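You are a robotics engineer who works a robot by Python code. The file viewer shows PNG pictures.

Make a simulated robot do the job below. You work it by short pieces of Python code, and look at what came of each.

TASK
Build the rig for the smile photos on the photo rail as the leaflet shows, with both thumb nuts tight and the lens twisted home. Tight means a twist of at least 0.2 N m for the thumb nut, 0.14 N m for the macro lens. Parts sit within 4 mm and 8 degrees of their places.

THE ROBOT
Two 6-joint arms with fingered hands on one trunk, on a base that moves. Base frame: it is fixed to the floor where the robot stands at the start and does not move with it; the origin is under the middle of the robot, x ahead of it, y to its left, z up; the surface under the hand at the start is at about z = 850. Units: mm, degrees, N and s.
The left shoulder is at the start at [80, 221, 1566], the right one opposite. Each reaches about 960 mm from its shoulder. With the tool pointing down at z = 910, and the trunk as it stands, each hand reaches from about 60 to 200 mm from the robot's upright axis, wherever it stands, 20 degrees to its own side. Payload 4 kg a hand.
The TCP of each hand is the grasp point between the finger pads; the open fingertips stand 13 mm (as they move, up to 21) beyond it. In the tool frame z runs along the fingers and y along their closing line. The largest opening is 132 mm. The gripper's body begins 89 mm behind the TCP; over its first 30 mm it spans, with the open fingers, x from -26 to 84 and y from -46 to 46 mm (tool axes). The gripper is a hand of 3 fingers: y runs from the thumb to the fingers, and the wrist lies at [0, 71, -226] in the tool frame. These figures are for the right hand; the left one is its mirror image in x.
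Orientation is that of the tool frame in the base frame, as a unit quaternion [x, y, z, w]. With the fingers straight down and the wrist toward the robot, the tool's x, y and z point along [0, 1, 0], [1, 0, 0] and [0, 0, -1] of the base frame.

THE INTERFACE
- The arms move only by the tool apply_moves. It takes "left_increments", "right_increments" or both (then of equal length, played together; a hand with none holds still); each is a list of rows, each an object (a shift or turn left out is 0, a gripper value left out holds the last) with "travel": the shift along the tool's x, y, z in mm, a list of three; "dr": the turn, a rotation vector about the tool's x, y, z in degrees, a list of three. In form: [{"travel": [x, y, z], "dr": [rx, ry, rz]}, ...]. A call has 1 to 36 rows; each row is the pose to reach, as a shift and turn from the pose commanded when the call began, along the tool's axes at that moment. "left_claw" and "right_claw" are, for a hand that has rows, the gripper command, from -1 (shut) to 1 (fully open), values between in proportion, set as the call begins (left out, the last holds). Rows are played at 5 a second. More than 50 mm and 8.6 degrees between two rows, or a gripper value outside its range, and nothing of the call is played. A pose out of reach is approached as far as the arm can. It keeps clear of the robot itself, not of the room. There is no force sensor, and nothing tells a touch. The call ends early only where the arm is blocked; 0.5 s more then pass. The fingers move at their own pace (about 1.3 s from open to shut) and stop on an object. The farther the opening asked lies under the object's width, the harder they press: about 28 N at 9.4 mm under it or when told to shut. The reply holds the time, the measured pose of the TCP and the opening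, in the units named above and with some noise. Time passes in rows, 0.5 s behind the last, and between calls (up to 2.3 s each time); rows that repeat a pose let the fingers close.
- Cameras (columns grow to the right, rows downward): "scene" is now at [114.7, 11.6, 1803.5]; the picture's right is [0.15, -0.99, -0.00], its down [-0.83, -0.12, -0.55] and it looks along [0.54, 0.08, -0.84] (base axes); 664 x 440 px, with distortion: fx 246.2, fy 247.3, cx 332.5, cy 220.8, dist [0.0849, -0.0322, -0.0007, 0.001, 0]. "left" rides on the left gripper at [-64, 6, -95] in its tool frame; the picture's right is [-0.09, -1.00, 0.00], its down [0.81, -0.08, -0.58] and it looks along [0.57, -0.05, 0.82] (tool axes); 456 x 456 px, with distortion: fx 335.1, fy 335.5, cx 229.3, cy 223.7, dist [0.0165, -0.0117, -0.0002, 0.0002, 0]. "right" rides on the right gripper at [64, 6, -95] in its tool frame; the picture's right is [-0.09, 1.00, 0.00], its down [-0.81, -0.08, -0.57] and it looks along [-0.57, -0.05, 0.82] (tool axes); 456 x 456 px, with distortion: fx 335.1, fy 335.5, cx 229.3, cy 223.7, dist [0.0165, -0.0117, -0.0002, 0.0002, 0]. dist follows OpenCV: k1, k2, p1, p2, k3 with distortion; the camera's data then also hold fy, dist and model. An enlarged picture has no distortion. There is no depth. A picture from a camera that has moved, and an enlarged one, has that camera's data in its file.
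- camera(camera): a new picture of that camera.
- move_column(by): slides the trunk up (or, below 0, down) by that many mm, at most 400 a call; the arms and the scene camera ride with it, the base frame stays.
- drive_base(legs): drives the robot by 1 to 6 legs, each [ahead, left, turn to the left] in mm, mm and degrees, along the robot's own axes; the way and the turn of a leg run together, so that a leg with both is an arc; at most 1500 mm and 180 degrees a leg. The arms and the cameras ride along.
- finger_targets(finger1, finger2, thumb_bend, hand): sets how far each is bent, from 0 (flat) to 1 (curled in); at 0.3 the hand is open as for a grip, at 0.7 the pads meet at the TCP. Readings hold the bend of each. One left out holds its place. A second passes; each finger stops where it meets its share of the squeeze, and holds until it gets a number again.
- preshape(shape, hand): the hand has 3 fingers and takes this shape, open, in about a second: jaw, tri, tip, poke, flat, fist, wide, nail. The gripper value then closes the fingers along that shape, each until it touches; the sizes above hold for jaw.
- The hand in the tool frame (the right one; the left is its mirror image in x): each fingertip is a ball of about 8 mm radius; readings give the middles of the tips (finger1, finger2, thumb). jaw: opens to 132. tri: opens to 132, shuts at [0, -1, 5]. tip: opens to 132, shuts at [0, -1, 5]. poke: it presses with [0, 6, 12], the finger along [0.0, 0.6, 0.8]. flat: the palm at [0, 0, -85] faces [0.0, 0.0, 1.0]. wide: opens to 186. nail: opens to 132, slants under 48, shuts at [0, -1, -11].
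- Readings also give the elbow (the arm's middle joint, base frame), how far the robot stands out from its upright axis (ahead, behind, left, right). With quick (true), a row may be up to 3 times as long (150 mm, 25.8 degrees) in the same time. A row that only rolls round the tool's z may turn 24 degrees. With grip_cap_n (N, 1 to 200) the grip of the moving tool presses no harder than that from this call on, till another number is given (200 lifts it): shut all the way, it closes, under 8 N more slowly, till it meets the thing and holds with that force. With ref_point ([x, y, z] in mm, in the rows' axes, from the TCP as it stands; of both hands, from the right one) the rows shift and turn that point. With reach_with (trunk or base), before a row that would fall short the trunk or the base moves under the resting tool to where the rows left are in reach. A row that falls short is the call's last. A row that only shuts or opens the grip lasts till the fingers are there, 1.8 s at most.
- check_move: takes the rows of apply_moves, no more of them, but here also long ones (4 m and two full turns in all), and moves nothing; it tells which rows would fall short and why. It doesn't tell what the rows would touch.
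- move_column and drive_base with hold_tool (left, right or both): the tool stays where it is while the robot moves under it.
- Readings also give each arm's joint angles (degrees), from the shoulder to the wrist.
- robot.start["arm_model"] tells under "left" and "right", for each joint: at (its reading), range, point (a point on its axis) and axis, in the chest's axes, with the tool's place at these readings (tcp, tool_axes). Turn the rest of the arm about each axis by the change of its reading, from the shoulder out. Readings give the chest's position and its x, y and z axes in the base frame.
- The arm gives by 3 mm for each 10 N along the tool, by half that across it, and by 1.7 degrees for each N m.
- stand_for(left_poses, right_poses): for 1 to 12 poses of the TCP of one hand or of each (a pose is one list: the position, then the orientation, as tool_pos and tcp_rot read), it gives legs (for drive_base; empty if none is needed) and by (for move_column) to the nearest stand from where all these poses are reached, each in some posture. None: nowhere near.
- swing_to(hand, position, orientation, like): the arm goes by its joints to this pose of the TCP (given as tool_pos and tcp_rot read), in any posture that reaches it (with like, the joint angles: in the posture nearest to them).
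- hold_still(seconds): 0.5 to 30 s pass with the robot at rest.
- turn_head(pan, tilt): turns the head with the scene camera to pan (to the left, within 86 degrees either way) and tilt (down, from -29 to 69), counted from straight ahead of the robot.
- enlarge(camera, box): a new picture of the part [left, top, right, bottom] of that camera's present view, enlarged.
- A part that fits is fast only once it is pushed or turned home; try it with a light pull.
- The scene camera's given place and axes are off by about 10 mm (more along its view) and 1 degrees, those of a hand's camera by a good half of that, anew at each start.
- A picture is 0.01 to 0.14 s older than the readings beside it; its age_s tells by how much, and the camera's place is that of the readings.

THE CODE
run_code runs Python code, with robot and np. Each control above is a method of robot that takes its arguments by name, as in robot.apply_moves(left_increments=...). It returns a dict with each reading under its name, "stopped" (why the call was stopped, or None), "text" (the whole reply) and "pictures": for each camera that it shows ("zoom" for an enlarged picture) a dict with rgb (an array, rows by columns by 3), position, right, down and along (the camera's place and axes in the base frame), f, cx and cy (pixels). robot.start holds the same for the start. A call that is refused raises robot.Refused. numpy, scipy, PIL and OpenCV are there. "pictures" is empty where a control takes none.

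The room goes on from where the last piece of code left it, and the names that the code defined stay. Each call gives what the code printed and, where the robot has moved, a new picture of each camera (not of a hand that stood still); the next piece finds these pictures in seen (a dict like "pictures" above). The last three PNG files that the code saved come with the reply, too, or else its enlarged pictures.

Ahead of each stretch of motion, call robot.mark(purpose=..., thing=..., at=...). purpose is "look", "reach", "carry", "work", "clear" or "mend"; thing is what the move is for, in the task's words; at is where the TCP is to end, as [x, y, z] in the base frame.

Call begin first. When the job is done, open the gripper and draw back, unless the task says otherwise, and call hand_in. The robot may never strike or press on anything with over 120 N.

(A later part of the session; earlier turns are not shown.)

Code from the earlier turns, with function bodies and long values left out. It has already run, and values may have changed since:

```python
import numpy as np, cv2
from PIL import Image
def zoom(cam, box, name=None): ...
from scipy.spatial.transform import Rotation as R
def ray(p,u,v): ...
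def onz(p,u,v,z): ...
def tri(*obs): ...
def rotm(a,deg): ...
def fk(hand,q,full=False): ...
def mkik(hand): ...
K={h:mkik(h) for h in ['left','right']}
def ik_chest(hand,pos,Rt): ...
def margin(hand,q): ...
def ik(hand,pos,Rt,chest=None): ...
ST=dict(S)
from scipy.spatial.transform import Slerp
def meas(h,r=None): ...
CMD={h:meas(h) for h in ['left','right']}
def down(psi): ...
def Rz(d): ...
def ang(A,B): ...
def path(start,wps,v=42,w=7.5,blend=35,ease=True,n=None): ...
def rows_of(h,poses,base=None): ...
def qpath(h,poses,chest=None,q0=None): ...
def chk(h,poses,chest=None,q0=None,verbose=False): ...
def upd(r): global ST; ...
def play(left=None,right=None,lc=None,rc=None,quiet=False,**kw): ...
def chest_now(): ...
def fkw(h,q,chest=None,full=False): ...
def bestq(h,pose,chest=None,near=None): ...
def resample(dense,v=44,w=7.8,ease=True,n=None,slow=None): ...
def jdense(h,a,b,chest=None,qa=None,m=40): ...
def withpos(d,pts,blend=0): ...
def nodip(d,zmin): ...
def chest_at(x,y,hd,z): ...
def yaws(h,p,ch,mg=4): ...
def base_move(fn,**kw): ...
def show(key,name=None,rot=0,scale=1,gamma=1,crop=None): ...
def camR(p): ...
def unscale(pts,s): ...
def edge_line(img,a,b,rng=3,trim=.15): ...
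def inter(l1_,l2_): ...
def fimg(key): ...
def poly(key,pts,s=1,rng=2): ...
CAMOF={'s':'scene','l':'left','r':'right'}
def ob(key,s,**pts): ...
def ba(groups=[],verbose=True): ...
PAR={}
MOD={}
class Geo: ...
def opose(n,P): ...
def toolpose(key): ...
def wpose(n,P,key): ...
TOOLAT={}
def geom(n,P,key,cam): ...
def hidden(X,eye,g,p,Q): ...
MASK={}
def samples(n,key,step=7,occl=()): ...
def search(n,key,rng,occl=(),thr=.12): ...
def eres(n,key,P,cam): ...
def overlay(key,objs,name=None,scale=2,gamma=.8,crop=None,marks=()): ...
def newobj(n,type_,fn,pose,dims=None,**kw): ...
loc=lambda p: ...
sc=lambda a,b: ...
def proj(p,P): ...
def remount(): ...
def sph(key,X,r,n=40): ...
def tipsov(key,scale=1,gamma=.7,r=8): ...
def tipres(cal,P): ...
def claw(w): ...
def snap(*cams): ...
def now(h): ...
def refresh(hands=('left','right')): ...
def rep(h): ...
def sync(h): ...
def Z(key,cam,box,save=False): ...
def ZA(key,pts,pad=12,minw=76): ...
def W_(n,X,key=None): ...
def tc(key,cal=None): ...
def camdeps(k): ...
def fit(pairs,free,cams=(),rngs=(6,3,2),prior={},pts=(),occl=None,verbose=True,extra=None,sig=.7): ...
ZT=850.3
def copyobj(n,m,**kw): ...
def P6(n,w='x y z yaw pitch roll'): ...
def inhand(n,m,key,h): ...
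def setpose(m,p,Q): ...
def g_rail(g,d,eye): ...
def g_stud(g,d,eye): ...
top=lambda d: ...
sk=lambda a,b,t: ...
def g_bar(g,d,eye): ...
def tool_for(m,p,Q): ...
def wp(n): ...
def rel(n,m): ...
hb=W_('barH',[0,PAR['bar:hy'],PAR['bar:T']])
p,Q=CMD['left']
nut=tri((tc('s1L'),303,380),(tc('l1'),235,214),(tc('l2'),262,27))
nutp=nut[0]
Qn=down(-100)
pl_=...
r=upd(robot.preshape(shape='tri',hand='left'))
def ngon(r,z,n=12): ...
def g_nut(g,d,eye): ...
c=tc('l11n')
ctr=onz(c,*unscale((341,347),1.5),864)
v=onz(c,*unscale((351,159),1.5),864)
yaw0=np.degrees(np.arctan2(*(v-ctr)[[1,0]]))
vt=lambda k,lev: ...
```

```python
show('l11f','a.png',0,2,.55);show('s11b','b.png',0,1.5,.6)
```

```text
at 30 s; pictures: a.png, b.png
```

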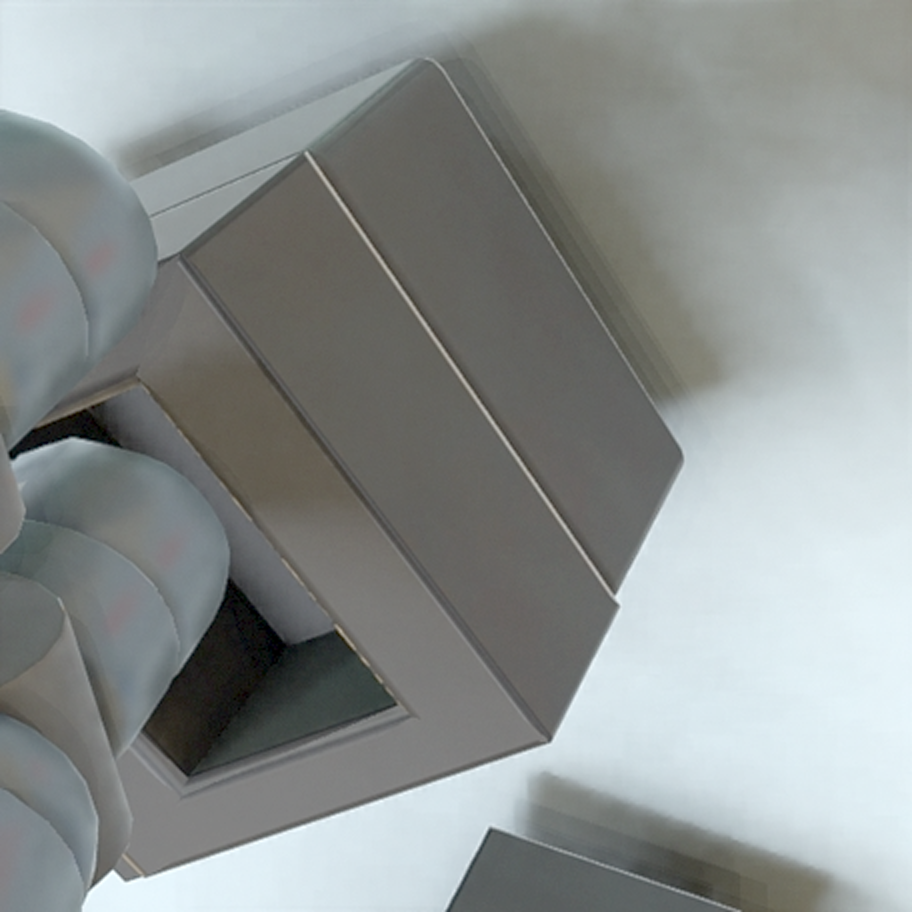

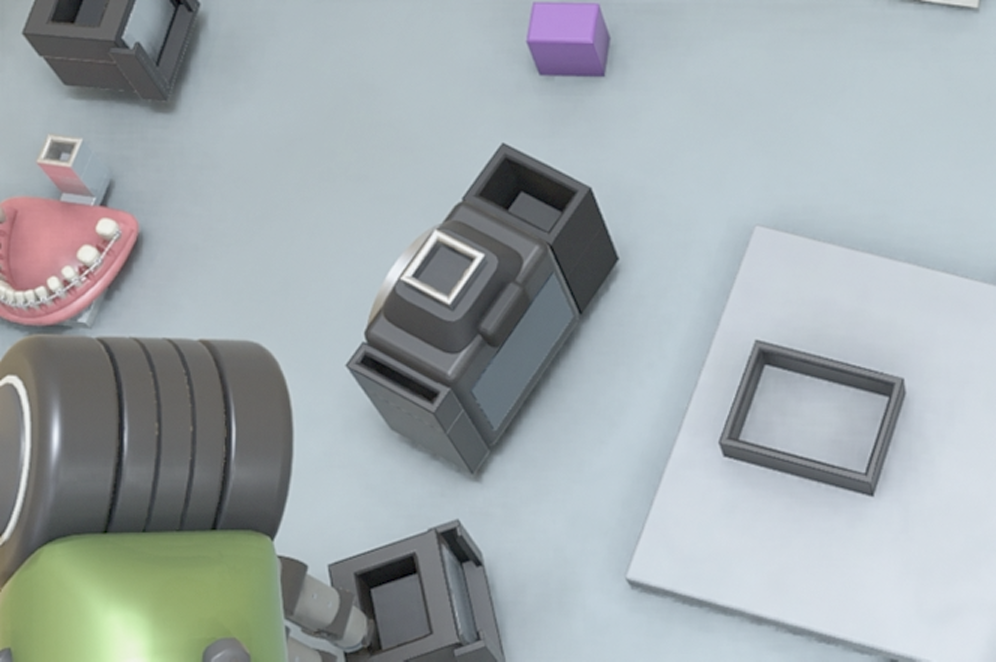

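```python
c1=tri((tc('l11f'),*unscale((549,741),2)),(tc('s11b'),*unscale((328,565),1.5)),(tc('l2rail'),*unscale((881,197),2)));print(c1)
zf=c1[0][2];print(onz(tc('l11f'),*unscale((183,258),2),zf),onz(tc('l11f'),*unscale((130,878),2),zf))
sync('left')
n_=W_('nutL',[0,0,0]);Qn=down(-143.6);c0=n_-Qn[:,1]*1.9
pl_=path(CMD['left'],[((c0[0],c0[1],925),down(-135)),((c0[0],c0[1],ZT+42),Qn)],blend=10)
chk('left',pl_)
r=play(left=pl_,lc=claw(34));print(r['left_fingertips'],r['left_bend'])
Z('l12','left',[0,0,456,456]);Image.fromarray(tipsov('l12',2)).save('a.png')
ZA('l12n',[n_],pad=50);copyobj('nutL','nut2');fit([('nut2','l12n')],P6('nut2','x y yaw'),rngs=(12,6,3,2));overlay('l12n',['nut2'],'b.png',1)
```

```text
(array([695.3, 393.2, 918.5]), [0.5, 0.6, 0.5])
[649.5 379.7 918.5] [707.5 350.4 918.5]
left rows 8 min margin 12 at 7 max step 10 end q [  33.5  -27.5    0.   107.3  -13.3  -41.1 -159.6]
left pos [664.9 447.8 942.8] err [-2.8  1.3 50.5] rot err [-0.26, -0.05, 41.0] w 69.9 t 30.7
[[-11.6, 43.0, 5.9], [12.0, 43.8, 4.7], [-0.1, -43.7, 4.3]] [0.49, 0.48, 0.49]
nut2.x=666.46(0.01)  nut2.y=445.47(0.01)  nut2.yaw=171.40(0.17)
nut2/l12n n234 m0.31
at 31 s; pictures: scene, left, a.png, b.png
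```

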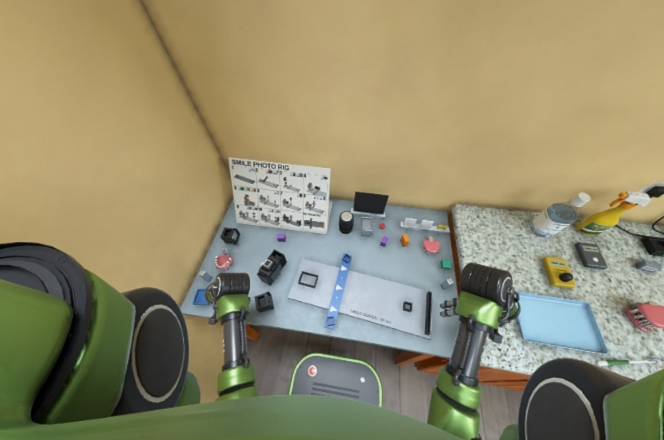

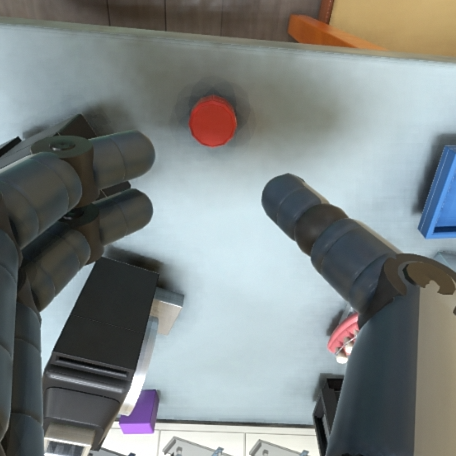

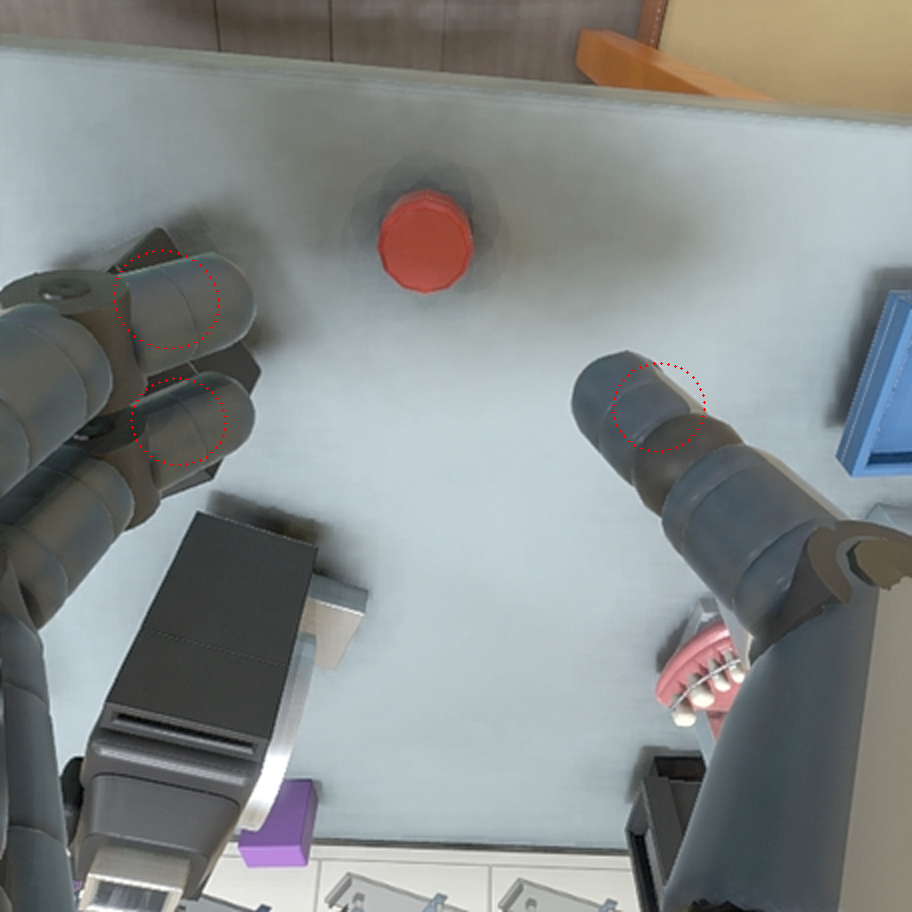

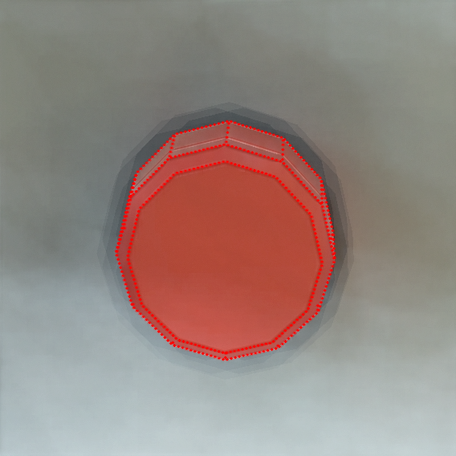

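```python
print(r['text'])
```

```text
time_s: 30.7
left_tool_pos: [664.7, 447.2, 941.6]
left_tcp_rot: [0.994, -0.109, 0.001, 0.002]
left_gripper_width: 69.9
left_shape: tri
left_bend: [0.49, 0.48, 0.49]
left_fingertips: [[-11.6, 43.0, 5.9], [12.0, 43.8, 4.7], [-0.1, -43.7, 4.3]]
left_joint angles: [24.3, -25.4, 0.0, 114.7, -36.8, -72.9, -110.2]
left_elbow: [316.4, 297.8, 1212.5]
left hand out of reach, approached as far as the arm can: row 2 (row 2: the arm would meet the robot's body; short by 4.0 mm and 7.0 degrees)
right_tool_pos: [567.5, -276.4, 1077.0]
right_tcp_rot: [0.136, 0.991, 0.0, 0.0]
right_gripper_width: 131.8
right_shape: jaw
right_bend: [0.3, 0.3, 0.3]
right_fingertips: [[11.5, 73.7, 5.1], [-11.8, 73.6, 4.2], [-0.5, -74.6, 3.6]]
right_joint angles: [13.8, -17.5, 0.0, 131.9, -40.7, -103.0, -112.5]
right_elbow: [289.4, -72.7, 1197.7]
left joints allow a turn about the tool's z of: [0.0, -60.0]
trunk travel left (down, up): [-818.0, 22.0]
robot x, y, heading: [319.1, 129.7, -10.6]
stands out: [378.0, 290.0, 454.0, 438.0]
chest position: [320.6, 126.1, 1564.8]
chest axes: [[0.9829, -0.1842, -0.0007], [0.1842, 0.9829, 0.0], [0.0007, -0.0001, 1.0]]
head pan, tilt: [8.6, 56.5]
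at 31 s; pictures: none, as the robot has not moved
```

```python
def ontool(key,uv,x):
    h=CAMOF[key[0]];tp,T=TOOLAT[key][h];o,d=ray(tc(key),*uv);o=T.T@(o-tp);d=T.T@d;return o+d*(x-o[0])/d[0]
print('tri58 DIP',ontool('l12',unscale((65,290),2),-21.5),ontool('l12',unscale((95,432),2),2.5),'thumb',ontool('l12',unscale((688,462),2),0),ontool('l12',unscale((880,555),2),-14))
print('nail48 DIP',ontool('l3',unscale((32,307),2),-21.5),ontool('l3',unscale((62,458),2),2.5))
Z('t','left',[0,0,456,456]);print(ST['left_fingertips'])
def ok_move(h,poses,base=None):
    # check_move takes at most 36 rows
    idx=np.unique(np.linspace(0,len(poses)-1,min(36,len(poses))).round().astype(int))
    t=robot.check_move(**{h+'_increments':rows_of(h,[poses[i] for i in idx],base)})['text']
    if 'every row is in reach' not in t: print(t.split('\n')[0]);return False
    return True
def play(left=None,right=None,lc=None,rc=None,quiet=False,check=True,**kw):
    n=max(len(left or []),len(right or []))
    seq={h:list(x)+[x[-1]]*(n-len(x)) for h,x in (('left',left),('right',right)) if x}
    if check:
        for h in seq:
            if not ok_move(h,seq[h]): raise RuntimeError('not in reach: '+h)
    i=0;nch=int(np.ceil(n/36));sz=int(np.ceil(n/nch))
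    while i<n:
        a=dict(kw)
        for h in seq: a[h+'_increments']=rows_of(h,seq[h][i:i+sz])
        if i==0:
            if lc is not None:a['left_claw']=float(lc)
            if rc is not None:a['right_claw']=float(rc)
        r=upd(robot.apply_moves(**a))
        for h in seq: CMD[h]=seq[h][min(i+sz,n)-1]
        i+=sz
        if r.get('stopped') or 'out of reach' in r['text'] or 'blocked' in r['text']:
            print([l for l in r['text'].split('\n') if 'reach' in l or 'block' in l or 'stop' in l])
            for h in seq: rep(h)
            raise RuntimeError('move ended early')
    if not quiet:
        for h in seq: rep(h)
    else: refresh(list(seq))
    return r
sync('left')
for psi in(-128,-113.6,-100,-83.6,-53.6,-40,-35,-28):
    Qn=down(psi);c0=n_-Qn[:,1]*1.9
    pl_=path(CMD['left'],[((c0[0],c0[1],925),Qn),((c0[0],c0[1],ZT+10),Qn)],blend=10);print(psi,ok_move('left',pl_));chk('left',pl_)
```

```text
tri58 DIP [-21.5  47.9 -15. ] [  2.5  49.5 -13.6] thumb [  0.  -44.6 -12.3] [-14.  -51.7 -47.2]
nail48 DIP [-21.5  49.  -21. ] [  2.5  51.  -20.7]
[[-11.6, 43.0, 5.9], [12.0, 43.8, 4.7], [-0.1, -43.7, 4.3]]
left hand would fall short: row 1, 2, 3, 4, 5, 6, 7 (row 1: the arm would meet the robot's body; short by 2.0 mm and 3.0 degrees; another posture of the arm reaches the last pose; with reach_with the robot looks for a place from which the rows are in reach)
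-128 False
left rows 7 min margin 33 at 0 max step 7 end q [  28.5  -24.9    0.   100.1  -31.1  -44.6 -129.5]
left hand would fall short: row 1, 2, 3 (row 1: the arm would meet the robot's body; short by 4.0 mm and 3.0 degrees; another posture of the arm reaches the last pose; with reach_with the robot looks for a place from which the rows are in reach)
-113.6 False
left rows 5 min margin 33 at 0 max step 6 end q [  25.   -23.2    0.    99.1  -38.4  -55.1 -111.3]
-100 True
left rows 4 min margin 36 at 0 max step 6 end q [ 22.9 -21.2   0.   97.7 -41.2 -65.4 -98.2]
-83.6 True
left rows 6 min margin 32 at 2 max step 6 end q [ 21.8 -18.4   0.   95.7 -41.4 -77.3 -85.2]
-53.6 True
left rows 10 min margin 13 at 6 max step 6 end q [ 23.1 -13.3   0.   91.6 -36.5 -95.8 -64.1]
-40 True
left rows 12 min margin 6 at 8 max step 6 end q [  24.7  -11.2    0.    89.8  -32.5 -102.7  -54.4]
-35 True
left rows 13 min margin 3 at 9 max step 6 end q [  25.4  -10.5    0.    89.2  -30.8 -104.9  -50.8]
-28 True
left rows 13 min margin 0 at 10 max step 6 end q [  26.5   -9.6    0.    88.3  -28.1 -107.8  -45.5]
at 31 s; pictures: scene, 139_zoom.png
```

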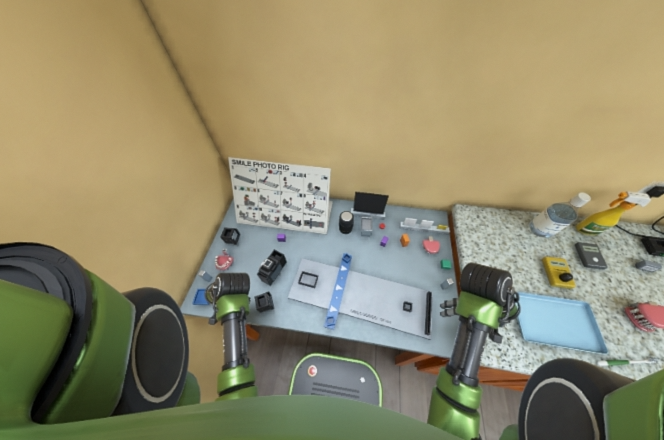

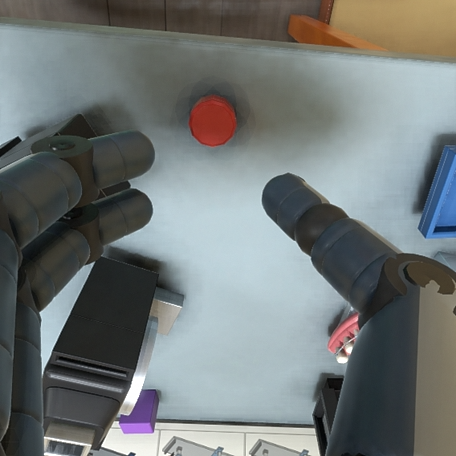

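```python
Qn=down(-35);c0=n_-Qn[:,1]*1.9
pl_=path(CMD['left'],[((c0[0]-3,c0[1]+8,930),down(-48)),((c0[0],c0[1]+2,905),Qn),((c0[0],c0[1],ZT+36),Qn)],v=20,blend=10)
chk('left',pl_)
r=play(left=pl_,lc=claw(34));print(r['left_fingertips'],r['left_bend'])
Z('l12','left',[0,0,456,456]);Image.fromarray(tipsov('l12',2)).save('a.png')
ZA('l12n',[n_],pad=50);copyobj('nutL','nut2');fit([('nut2','l12n')],P6('nut2','x y yaw'),rngs=(12,6,3,2));overlay('l12n',['nut2'],'b.png',1)
ZA('s12',[n_+[0,-30,50]],pad=10);show('s12','c.png',0,1.5,.7)
```

```text
left rows 12 min margin 4 at 9 max step 7 end q [  25.4  -11.6    0.    94.6  -31.4 -108.7  -53.1]
left pos [664.7 446.5 885.5] err [ 0.1  0.  -0.8] rot err [0.38, -0.1, 0.08] w 34.1 t 34.1
[[-12.2, 25.4, 5.3], [11.9, 24.6, 4.7], [-0.4, -25.7, 4.4]] [0.6, 0.6, 0.6]
nut2.x=666.86(0.01)  nut2.y=446.19(0.01)  nut2.yaw=171.71(0.14)
nut2/l12n n261 m0.46
at 34 s; pictures: scene, left, a.png, b.png, c.png
```

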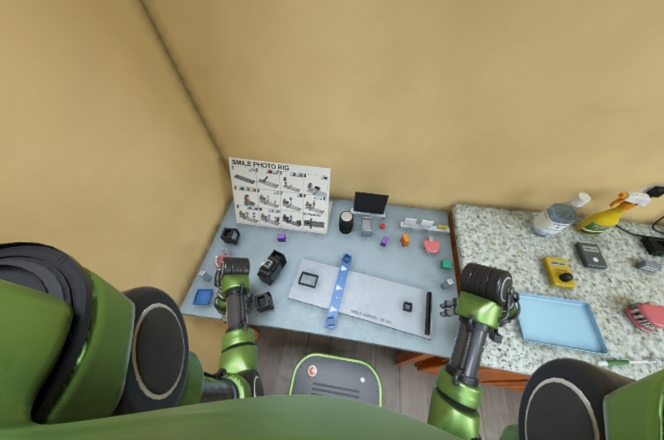

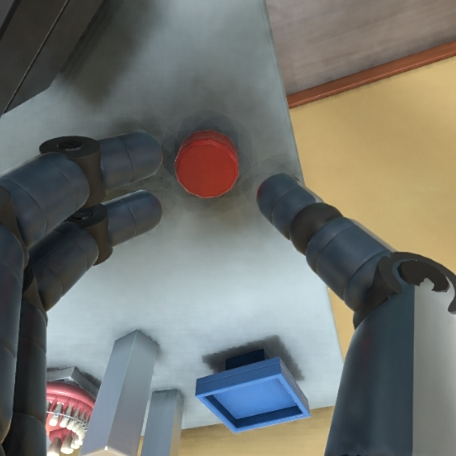

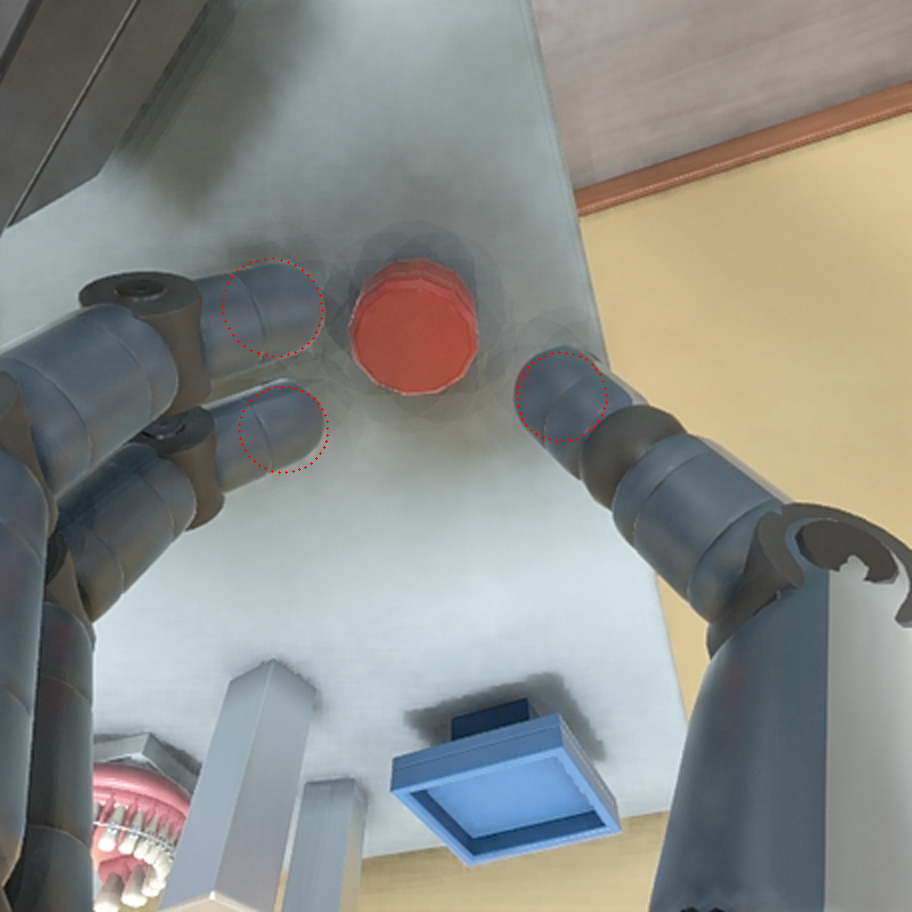

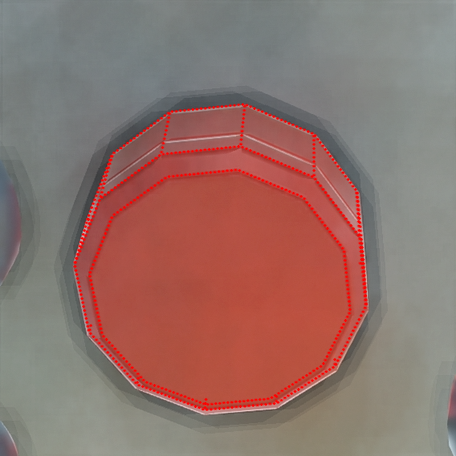

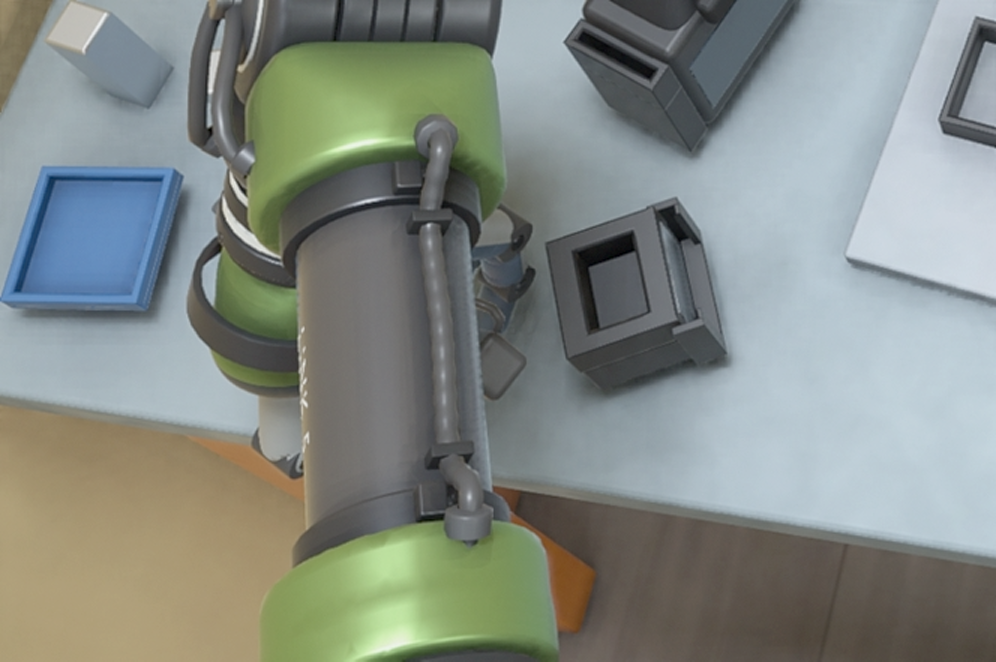

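```python
fit([('nut2','l12n')],P6('nut2','x y z yaw')+['nut:H'],rngs=(3,2))
Z('l12t','left',[170,320,330,456]);Z('l12p','left',[30,310,200,456])
sync('left')
n2=W_('nut2',[0,0,0]);c0=n2-Qn[:,1]*1.9
zt=n2[2]
pl_=[(np.array([c0[0],c0[1],zt+z]),Qn) for z in(28,19,14.5,13.6)]
r=play(left=pl_)
r=play(left=[pl_[-1]],lc=-1);print(r['left_fingertips'],r['left_bend'])
ZA('l13n',[n2],pad=60);copyobj('nut2','nut3');fit([('nut3','l13n')],P6('nut3','x y z yaw'),rngs=(16,10,6,3,2));overlay('l13n',['nut3'],'b.png',2)
```

```text
nut2.x=666.50(0.02)  nut2.y=445.78(0.02)  nut2.z=851.78(0.09)  nut2.yaw=171.33(0.11)  nut:H=11.55(0.05)
nut2/l12n n319 m0.34
left pos [666.1 445.5 865.8] err [ 1.2 -1.3  0.4] rot err [-0.15, -0.23, 0.02] w 34.1 t 35.4
left pos [665.9 445.4 865.6] err [ 1.  -1.5  0.2] rot err [-0.18, -0.22, 0.01] w 17.3 t 37.2
[[-12.2, 15.4, 5.2], [12.8, 16.6, 5.2], [0.3, -15.1, 2.9]] [0.65, 0.66, 0.65]
nut3.x=667.09(0.05)  nut3.y=445.32(0.06)  nut3.z=853.57(0.13)  nut3.yaw=173.34(0.35)
nut3/l13n n104 m0.41
at 37 s; pictures: scene, left, b.png
```

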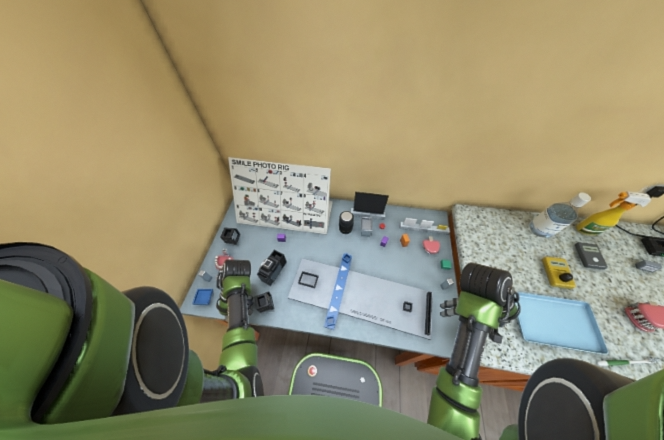

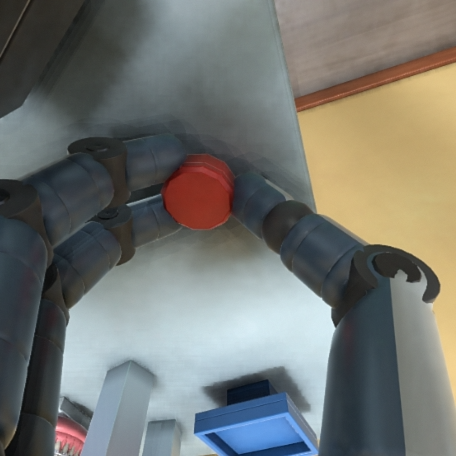

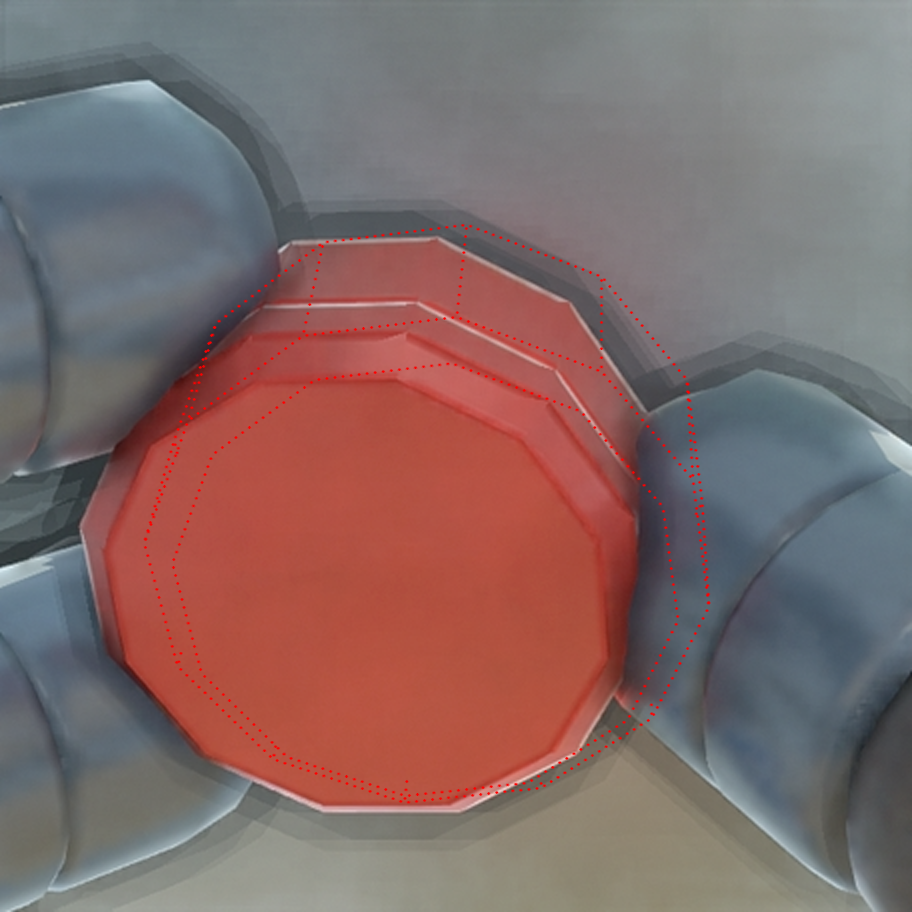

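```python
def nutpts(n,key,topv,botv,s=2):
    return [(n,key,vt(i%12,2),unscale(uv,s)) for i,uv in topv]+[(n,key,vt(i%12,0),unscale(uv,s)) for i,uv in botv]
tv=[(398,378),(260,381),(155,450),(104,552),(125,660),(210,752),(330,802),(457,802),(553,752),(606,660),(596,545),(524,442)]
d_=onz(tc('l13n'),*unscale(tv[0],2),863)-onz(tc('l13n'),*unscale(tv[6],2),863);PAR['nut3.yaw']=np.degrees(np.arctan2(d_[1],d_[0]))
MASK['l13n']=[unscale([(0,60),(200,60),(285,240),(250,320),(100,470),(0,480)],2),unscale([(0,540),(90,540),(120,680),(260,790),(100,912),(0,912)],2),unscale([(630,400),(912,340),(912,912),(620,700)],2)]
fit([('nut3','l13n')],P6('nut3'),pts=nutpts('nut3','l13n',list(enumerate(tv)),[(0,(438,239)),(1,(290,243)),(11,(570,301))]),rngs=(3,2));overlay('l13n',['nut3'],'b.png',2)
inhand('nut3','nutH','l13n','left');print(opose('nutH',PAR))
```

```text
nut3.x=668.70(0.03)  nut3.y=443.88(0.04)  nut3.z=855.49(0.06)  nut3.yaw=-130.57(0.12)  nut3.pitch=-0.98(0.09)  nut3.roll=-4.42(0.13)
nut3/l13n n219 m0.19
(array([ 0.4,  3.1, 10.2]), array([[-1. , -0.1,  0. ],
       [-0.1,  1. ,  0.1],
       [-0. ,  0.1, -1. ]]))
at 37 s; pictures: b.png
```

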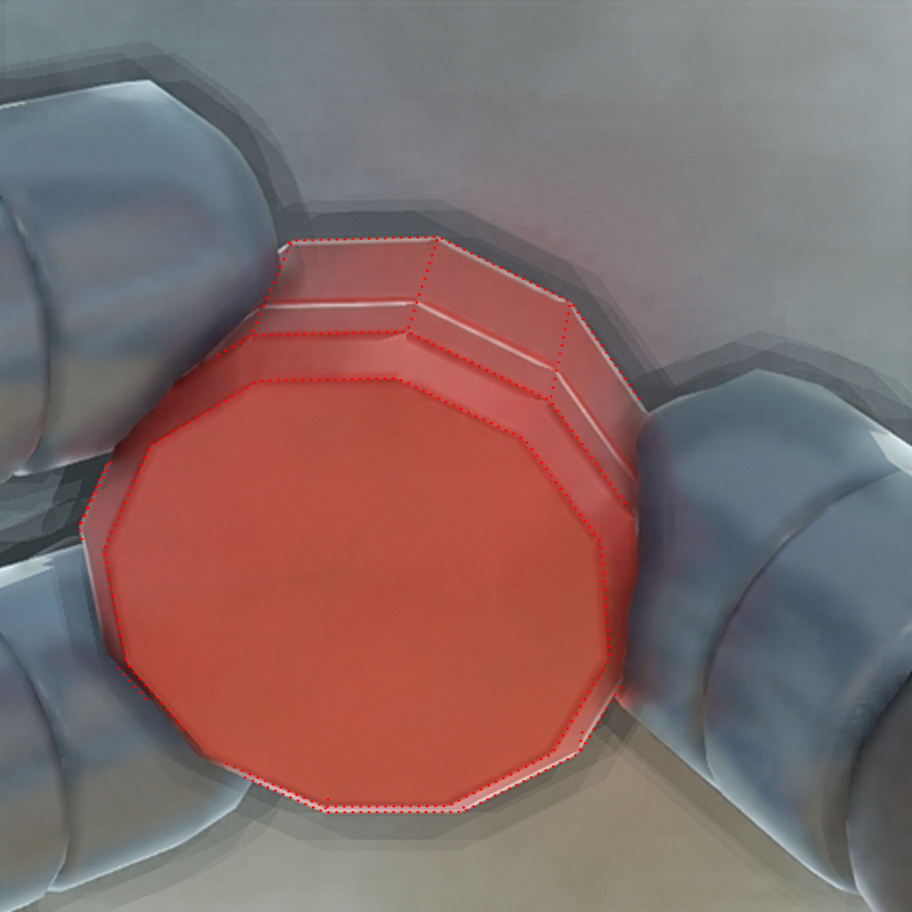

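```python
sN=W_('stN',[0,0,0]);sF=W_('stF',[0,0,0]);print(sN,sF)
for back in(0,30,50,70):
  for z in(1566,1586):
    ch=chest_at(321-back*.983,126+back*.184,-10.6,z)
    print(back,z,[(h[0],n,yaws(h,(s[0],s[1],zz),ch,2)) for h in('left','right') for n,s in(('N',sN),('F',sF)) for zz in (886,)])
```

```text
[688.2  95.4 862.9] [764.1  70.7 862.9]
0 1566 [('l', 'N', [(-180, -90), (5, 130), (145, 175)]), ('l', 'F', [(-180, -70), (-5, 135), (150, 175)]), ('r', 'N', [(-180, -155), (-140, -10), (75, 175)]), ('r', 'F', [(-180, -165), (-150, 175)])]
0 1586 [('l', 'N', [(-180, -80), (-5, 130), (145, 175)]), ('l', 'F', [(-180, 135), (150, 175)]), ('r', 'N', [(-180, -155), (-140, 5), (55, 175)]), ('r', 'F', [(-180, -165), (-150, 175)])]
30 1566 [('l', 'N', [(-180, -85), (5, 130), (150, 175)]), ('l', 'F', [(-180, -45), (-25, 135), (150, 175)]), ('r', 'N', [(-180, -160), (-145, -10), (65, 175)]), ('r', 'F', [(-180, -165), (-150, 175)])]
30 1586 [('l', 'N', [(-180, -75), (-5, 130), (145, 175)]), ('l', 'F', [(-180, 135), (150, 175)]), ('r', 'N', [(-180, -160), (-145, 175)]), ('r', 'F', [(-180, -165), (-150, 5), (35, 175)])]
50 1566 [('l', 'N', [(-180, -80), (5, 135), (150, 175)]), ('l', 'F', [(-180, 135), (155, 175)]), ('r', 'N', [(-180, -160), (-145, -5), (55, 175)]), ('r', 'F', [(-180, -170), (-150, 5), (35, 175)])]
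50 1586 [('l', 'N', [(-180, -65), (-10, 135), (150, 175)]), ('l', 'F', [(-180, 135), (155, 175)]), ('r', 'N', [(-180, -160), (-145, 175)]), ('r', 'F', [(-180, -170), (-150, -30), (65, 175)])]
70 1566 [('l', 'N', [(-180, -75), (0, 135), (150, 175)]), ('l', 'F', [(-180, 135), (155, 175)]), ('r', 'N', [(-180, -165), (-145, 15), (35, 175)]), ('r', 'F', [(-180, -170), (-155, -30), (65, 175)])]
70 1586 [('l', 'N', [(-180, -50), (-25, 135), (150, 175)]), ('l', 'F', [(-180, -70), (5, 140), (155, 175)]), ('r', 'N', [(-180, -165), (-145, 175)]), ('r', 'F', [(-180, -170), (-155, -50), (85, 175)])]
at 37 s; pictures: none, as the robot has not moved
```

```python
from scipy.ndimage import maximum_filter1d, gaussian_filter1d
def bez(pts,blend=40,m=80):
    pts=[np.array(p,float) for p in pts];d=path((pts[0],np.eye(3)),[(p,np.eye(3)) for p in pts[1:]],v=1,blend=blend,ease=False,n=m-1)
    return np.array([pts[0]]+[p for p,_ in d])
def sstep(t,a=0,b=1): u=np.clip((t-a)/(b-a),0,1);return u
def psi_of(Q): return np.degrees(np.arctan2(Q[1,1],Q[0,1]))
def carry(h,vias,goal,dpsi=None,blend=40,span=(0,1),mg=5,v=44,w=7.8,start=None,chest=None,n=None,show_tilt=True):
    """hand goes through vias to goal, yawing by dpsi, leaning only as far as the wrist needs"""
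    p0,Q0=start or CMD[h];p1,Q1=goal;pp=bez([p0]+list(vias)+[p1],blend);m=len(pp)
    d=(psi_of(Q1)-psi_of(Q0)+180)%360-180
    if dpsi is not None: d+=360*np.round((dpsi-d)/360)
    E0=down(psi_of(Q0)).T@Q0;E1=down(psi_of(Q1)).T@Q1;sl=Slerp([0,1],R.from_matrix([E0,E1]))
    u=sstep(np.linspace(0,1,m),*span);Qs=[down(psi_of(Q0)+d*x)@sl(x).as_matrix() for x in u]
    ch=chest or chest_now();sh=ch[0]+ch[1]@K[h]['pts'][1];need=np.zeros(m);axs=[]
    for i in range(m):
        r_=pp[i]-sh;ax=np.array([r_[1],-r_[0],0]);axs.append(ax)
        for t_ in range(0,60,2):
            q=bestq(h,(pp[i],rotm(ax,t_)@Qs[i]),ch)
            if q is not None and abs(q[5])<115-mg: need[i]=t_;break
    if need.max()>0:
        tl=np.maximum(gaussian_filter1d(maximum_filter1d(need,11),4,mode='nearest'),need)*np.clip(np.minimum(np.arange(m),np.arange(m)[::-1])/6,0,1)
        Qs=[rotm(a,t_)@Q for a,t_,Q in zip(axs,tl,Qs)]
        if show_tilt: print('max lean %.0f'%tl.max())
    return resample(list(zip(pp,Qs)),v,w,n=n)
robot.mark(purpose='carry',thing='thumb nut',at=[764,71,890])
r=base_move(robot.move_column,by=20)
hp,hQ=opose('nutH',PAR)
def level_tool(m,psi):
    """tool orientation with yaw psi in which the held part m stands upright"""
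    hp,hQ=opose(m,PAR);Q=down(psi);z=Q@hQ[:,2];ax=np.cross(z,[0,0,1]);a=np.degrees(np.arcsin(np.linalg.norm(ax)))
    return rotm(ax,a)@Q if a>1e-3 else Q
Qg=level_tool('nutH',128);tp=W_('stF',[0,0,16.4+22])-Qg@hp
pl_=carry('left',[CMD['left'][0]+[0,0,90],(715,250,985),tp+[-10,30,45]],(tp,Qg),dpsi=163,span=(.15,.95))
chk('left',pl_);print(ok_move('left',pl_));print(np.array([p for p,_ in pl_])[::2])
```

```text
[319.1, 129.7, -10.6] [320.9, 126.4, 1585.1] t 38.2
left [664.2, 447.9, 884.7] [0.886, 0.463, 0.0, 0.002]
right [568.3, -277.8, 1096.2] [0.136, 0.991, 0.0, 0.0]
max lean 24
left rows 27 min margin 6 at 8 max step 10 end q [-25.4  -0.4   0.   85.1  12.4 -51.  159.3]
True
[[665.8 445.6 906.4]
 [667.1 440.3 960.4]
 [672.1 420.5 975.8]
 [680.3 387.8 978.9]
 [689.  353.4 980.4]
 [697.7 318.9 981.9]
 [706.4 284.2 983.4]
 [715.  251.  982.8]
 [723.3 220.  979.2]
 [732.3 187.2 973.1]
 [742.2 151.4 966.3]
 [752.8 113.2 957.1]
 [760.6  86.7 939. ]
 [766.9  67.9 911.2]]
at 38 s; pictures: scene, right, left
```

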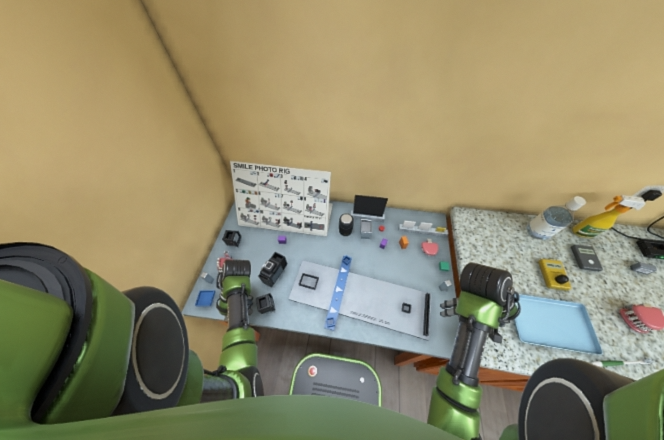

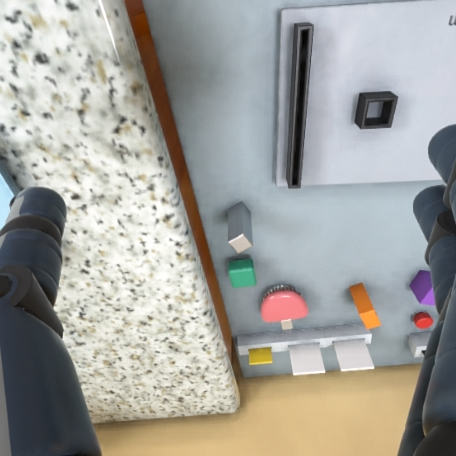

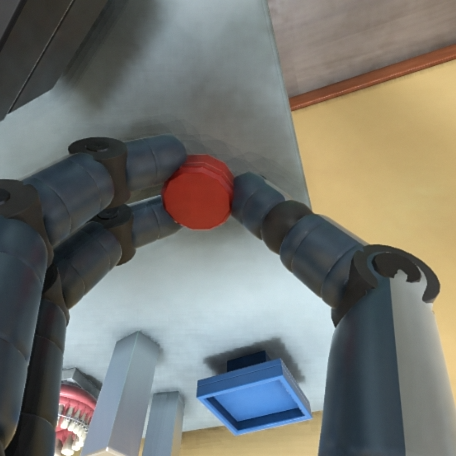

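```python
tp=W_('stF',[0,0,16.4+32])-Qg@hp
pl_=carry('left',[CMD['left'][0]+[0,0,90],(715,250,985),tp+[-10,30,40]],(tp,Qg),dpsi=163,span=(.15,.95))
r=play(left=pl_)
Z('l14','left',[0,0,456,456]);ZA('l14n',[W_('nutH',[0,0,6]),W_('stF',[0,0,10])],pad=50)
def fingermask(key,extra=0):
    """rough outline of the fingers in a hand camera picture"""
    h=CAMOF[key[0]];tp,T=TOOLAT[key][h];out=[]
    for i,f in enumerate(ST[h+'_fingertips']):
        f=np.array(f,float);s=np.sign(f[1]) if abs(f[1])>1 else (1 if i<2 else -1)
        chain=[(f,9.5),(f+[0,s*13,-19],13),(f+[0,s*25,-48],15),(np.array([f[0],s*50,-72]),17)]
        for (a,ra),(b,rb) in zip(chain,chain[1:]):
            pts=np.vstack([sph(key,tp+T@a,ra+extra,16),sph(key,tp+T@b,rb+extra,16)]);out.append(cv2.convexHull(np.clip(pts,-3000,3000).astype(np.float32))[:,0])
    MASK[key]=out
fingermask('l14');fingermask('l14n')
fit([('nutH','l14n')],P6('nutH'),rngs=(5,3,2))
copyobj('bar','barL');overlay('l14',['barL','nutH','stF'],'a.png');overlay('l14n',['nutH','stF'],'b.png')
```

```text
max lean 24
["left hand out of reach, approached as far as the arm can: row 5 (row 5: the arm would meet the robot's body; short by 5.0 mm and 3.0 degrees)"]
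left pos [669.5 426.9 972.6] err [-97.4 359.   51.4] rot err [23.67, 6.19, -148.14] w 17.8 t 39.8
Traceback (most recent call last):
  File "code56", line 4, in <module>
    r=play(left=pl_)
  File "code50", line 32, in play
    raise RuntimeError('move ended early')
RuntimeError: move ended early
at 40 s; pictures: scene, left
```

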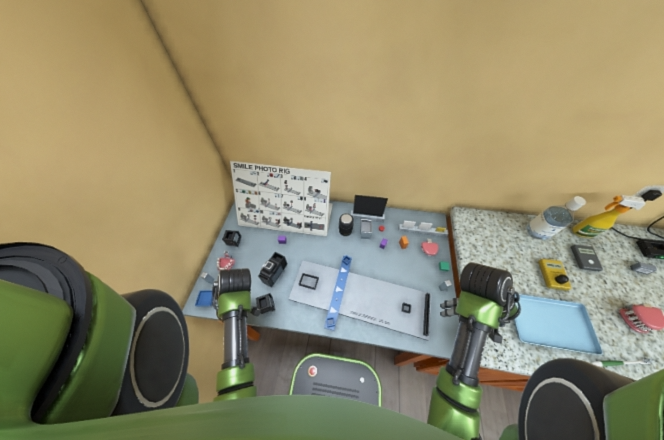

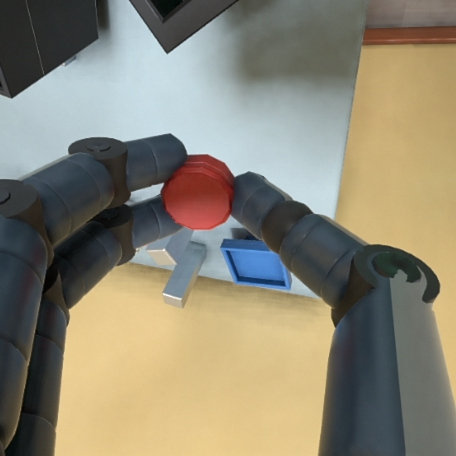

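```python
print(ST['left_joint angles'],ST['left_elbow'])
def elbow_c(h,q): return fk(h,q,True)[2][3]
print(elbow_c('left',ST['left_joint angles']),elbow_c('left',[24.3,-25.4,0,114.7,0,0,0]),elbow_c('left',[13.5,-17.7,0,131.9,0,0,0]),elbow_c('left',[22.8,-24.3,0,114.4,0,0,0]))
sync('left')
pl_=carry('left',[(705,400,1003),(735,250,1000),tp+[-5,30,40]],(tp,Qg),dpsi=150,span=(.0,.95))
qs=qpath('left',pl_);print(np.array([np.r_[q,elbow_c('left',q)] for q in qs])[::2]);print(ok_move('left',pl_))
```

```text
[21.7, -25.2, 0.0, 116.9, -24.7, -104.6, -31.7] [317.0, 302.2, 1229.0]
[ -40.9  174.6 -355.5] [ -39.8  168.9 -355.1] [  -0.1  202.8 -368.7] [ -34.9  174.6 -357.4]
max lean 18
[[  18.8  -24.7    0.   116.9  -23.8 -105.7  -25.4  -40.1  181.5 -356.6]
 [  12.8  -26.6    0.   119.5  -19.4 -103.    -5.6  -55.   191.3 -352.5]
 [   8.5  -24.1    0.   120.   -10.  -106.9   12.9  -42.   203.5 -357.8]
 [   4.8  -21.2    0.   119.1    1.8 -108.9   31.   -24.6  212.5 -363.3]
 [   2.7  -18.6    0.   117.7   13.2 -107.7   47.8   -7.8  217.1 -367.5]
 [   0.6  -15.1    0.   114.9   23.1 -105.4   64.6   14.6  220.2 -371.8]
 [  -2.2  -10.     0.   109.5   29.9 -103.    82.4   47.7  222.  -375.6]
 [  -6.    -5.3    0.   103.3   32.5  -97.4  100.2   78.4  220.6 -376.5]
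 [ -10.8   -4.3    0.   100.5   31.3  -85.2  116.    85.2  219.1 -376.4]
 [ -16.8   -3.5    0.    97.7   26.   -71.7  133.1   89.9  216.6 -376.2]
 [ -22.4   -2.7    0.    93.5   16.5  -59.4  152.2   94.4  213.1 -375.9]
 [ -25.4   -0.6    0.    87.    12.2  -52.7  159.7  106.1  206.4 -374.9]]
True
at 40 s; pictures: scene
```

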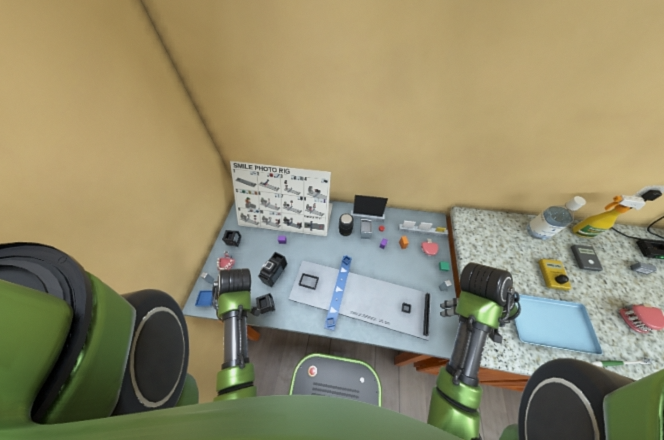

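```python
def chk(h,poses,chest=None,q0=None,verbose=False):
    qs=qpath(h,poses,chest,q0)
    if any(q is None for q in qs): print(h,'OUT OF REACH rows',[i for i,q in enumerate(qs) if q is None]);return False
    m=[margin(h,q) for q in qs];st=np.abs(np.diff(np.array(qs),axis=0)).max() if len(qs)>1 else 0
    E=np.array([elbow_c(h,q) for q in qs]);ec=np.hypot(np.maximum(E[:,0]+40,0),E[:,1])
    print(h,'rows',len(qs),'min margin %.0f at %d'%(min(m),np.argmin(m)),'max step %.0f'%st,'elbow %.0f'%ec.min(),'minJ4 %.0f'%min(q[3] for q in qs),'end q',qs[-1])
    if verbose: print(np.array(qs))
    return min(m)>0
def fingermask(key,extra=0):
    """rough outline of the fingers in a hand camera picture"""
    h=CAMOF[key[0]];tp,T=TOOLAT[key][h];out=[]
    for i,f in enumerate(ST[h+'_fingertips']):
        f=np.array(f,float);s=(1 if i<2 else -1)
        chain=[(f,8.5 if i<2 else 9.5),(f+[0,s*13,-19],13),(f+[0,s*25,-48],14),(np.array([f[0],s*50,-68]),15)]
        for (a,ra),(b,rb) in zip(chain,chain[1:]):
            pts=np.vstack([sph(key,tp+T@a,ra+extra,16),sph(key,tp+T@b,rb+extra,16)]);out.append(cv2.convexHull(np.clip(pts,-3000,3000).astype(np.float32))[:,0])
    MASK[key]=out
pl_=carry('left',[(740,390,1015),(760,250,1005),tp+[0,30,40]],(tp,Qg),dpsi=150,span=(.03,.95))
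chk('left',pl_)
r=play(left=pl_)
Z('l14','left',[0,0,456,456]);ZA('l14n',[W_('nutH',[0,0,6]),W_('stF',[0,0,10])],pad=50)
fingermask('l14');fingermask('l14n')
fit([('nutH','l14n')],P6('nutH'),rngs=(5,3,2))
copyobj('bar','barL');overlay('l14',['barL','nutH','stF'],'a.png');overlay('l14n',['nutH','stF'],'b.png')
```

```text
max lean 20
left rows 24 min margin 6 at 7 max step 10 elbow 182 minJ4 87 end q [-25.4  -0.6   0.   87.   12.2 -52.7 159.7]
left pos [767.5  66.8 921.1] err [ 0.6 -1.1 -0.1] rot err [0.03, 0.12, 0.21] w 17.8 t 45.6
nutH.x=0.55(0.10)  nutH.y=2.95(0.05)  nutH.z=9.64(0.15)  nutH.yaw=-175.16(0.33)  nutH.pitch=-0.09(0.16)  nutH.roll=177.20(0.31)
nutH/l14n n108 m0.48
at 46 s; pictures: scene, left, a.png, b.png
```

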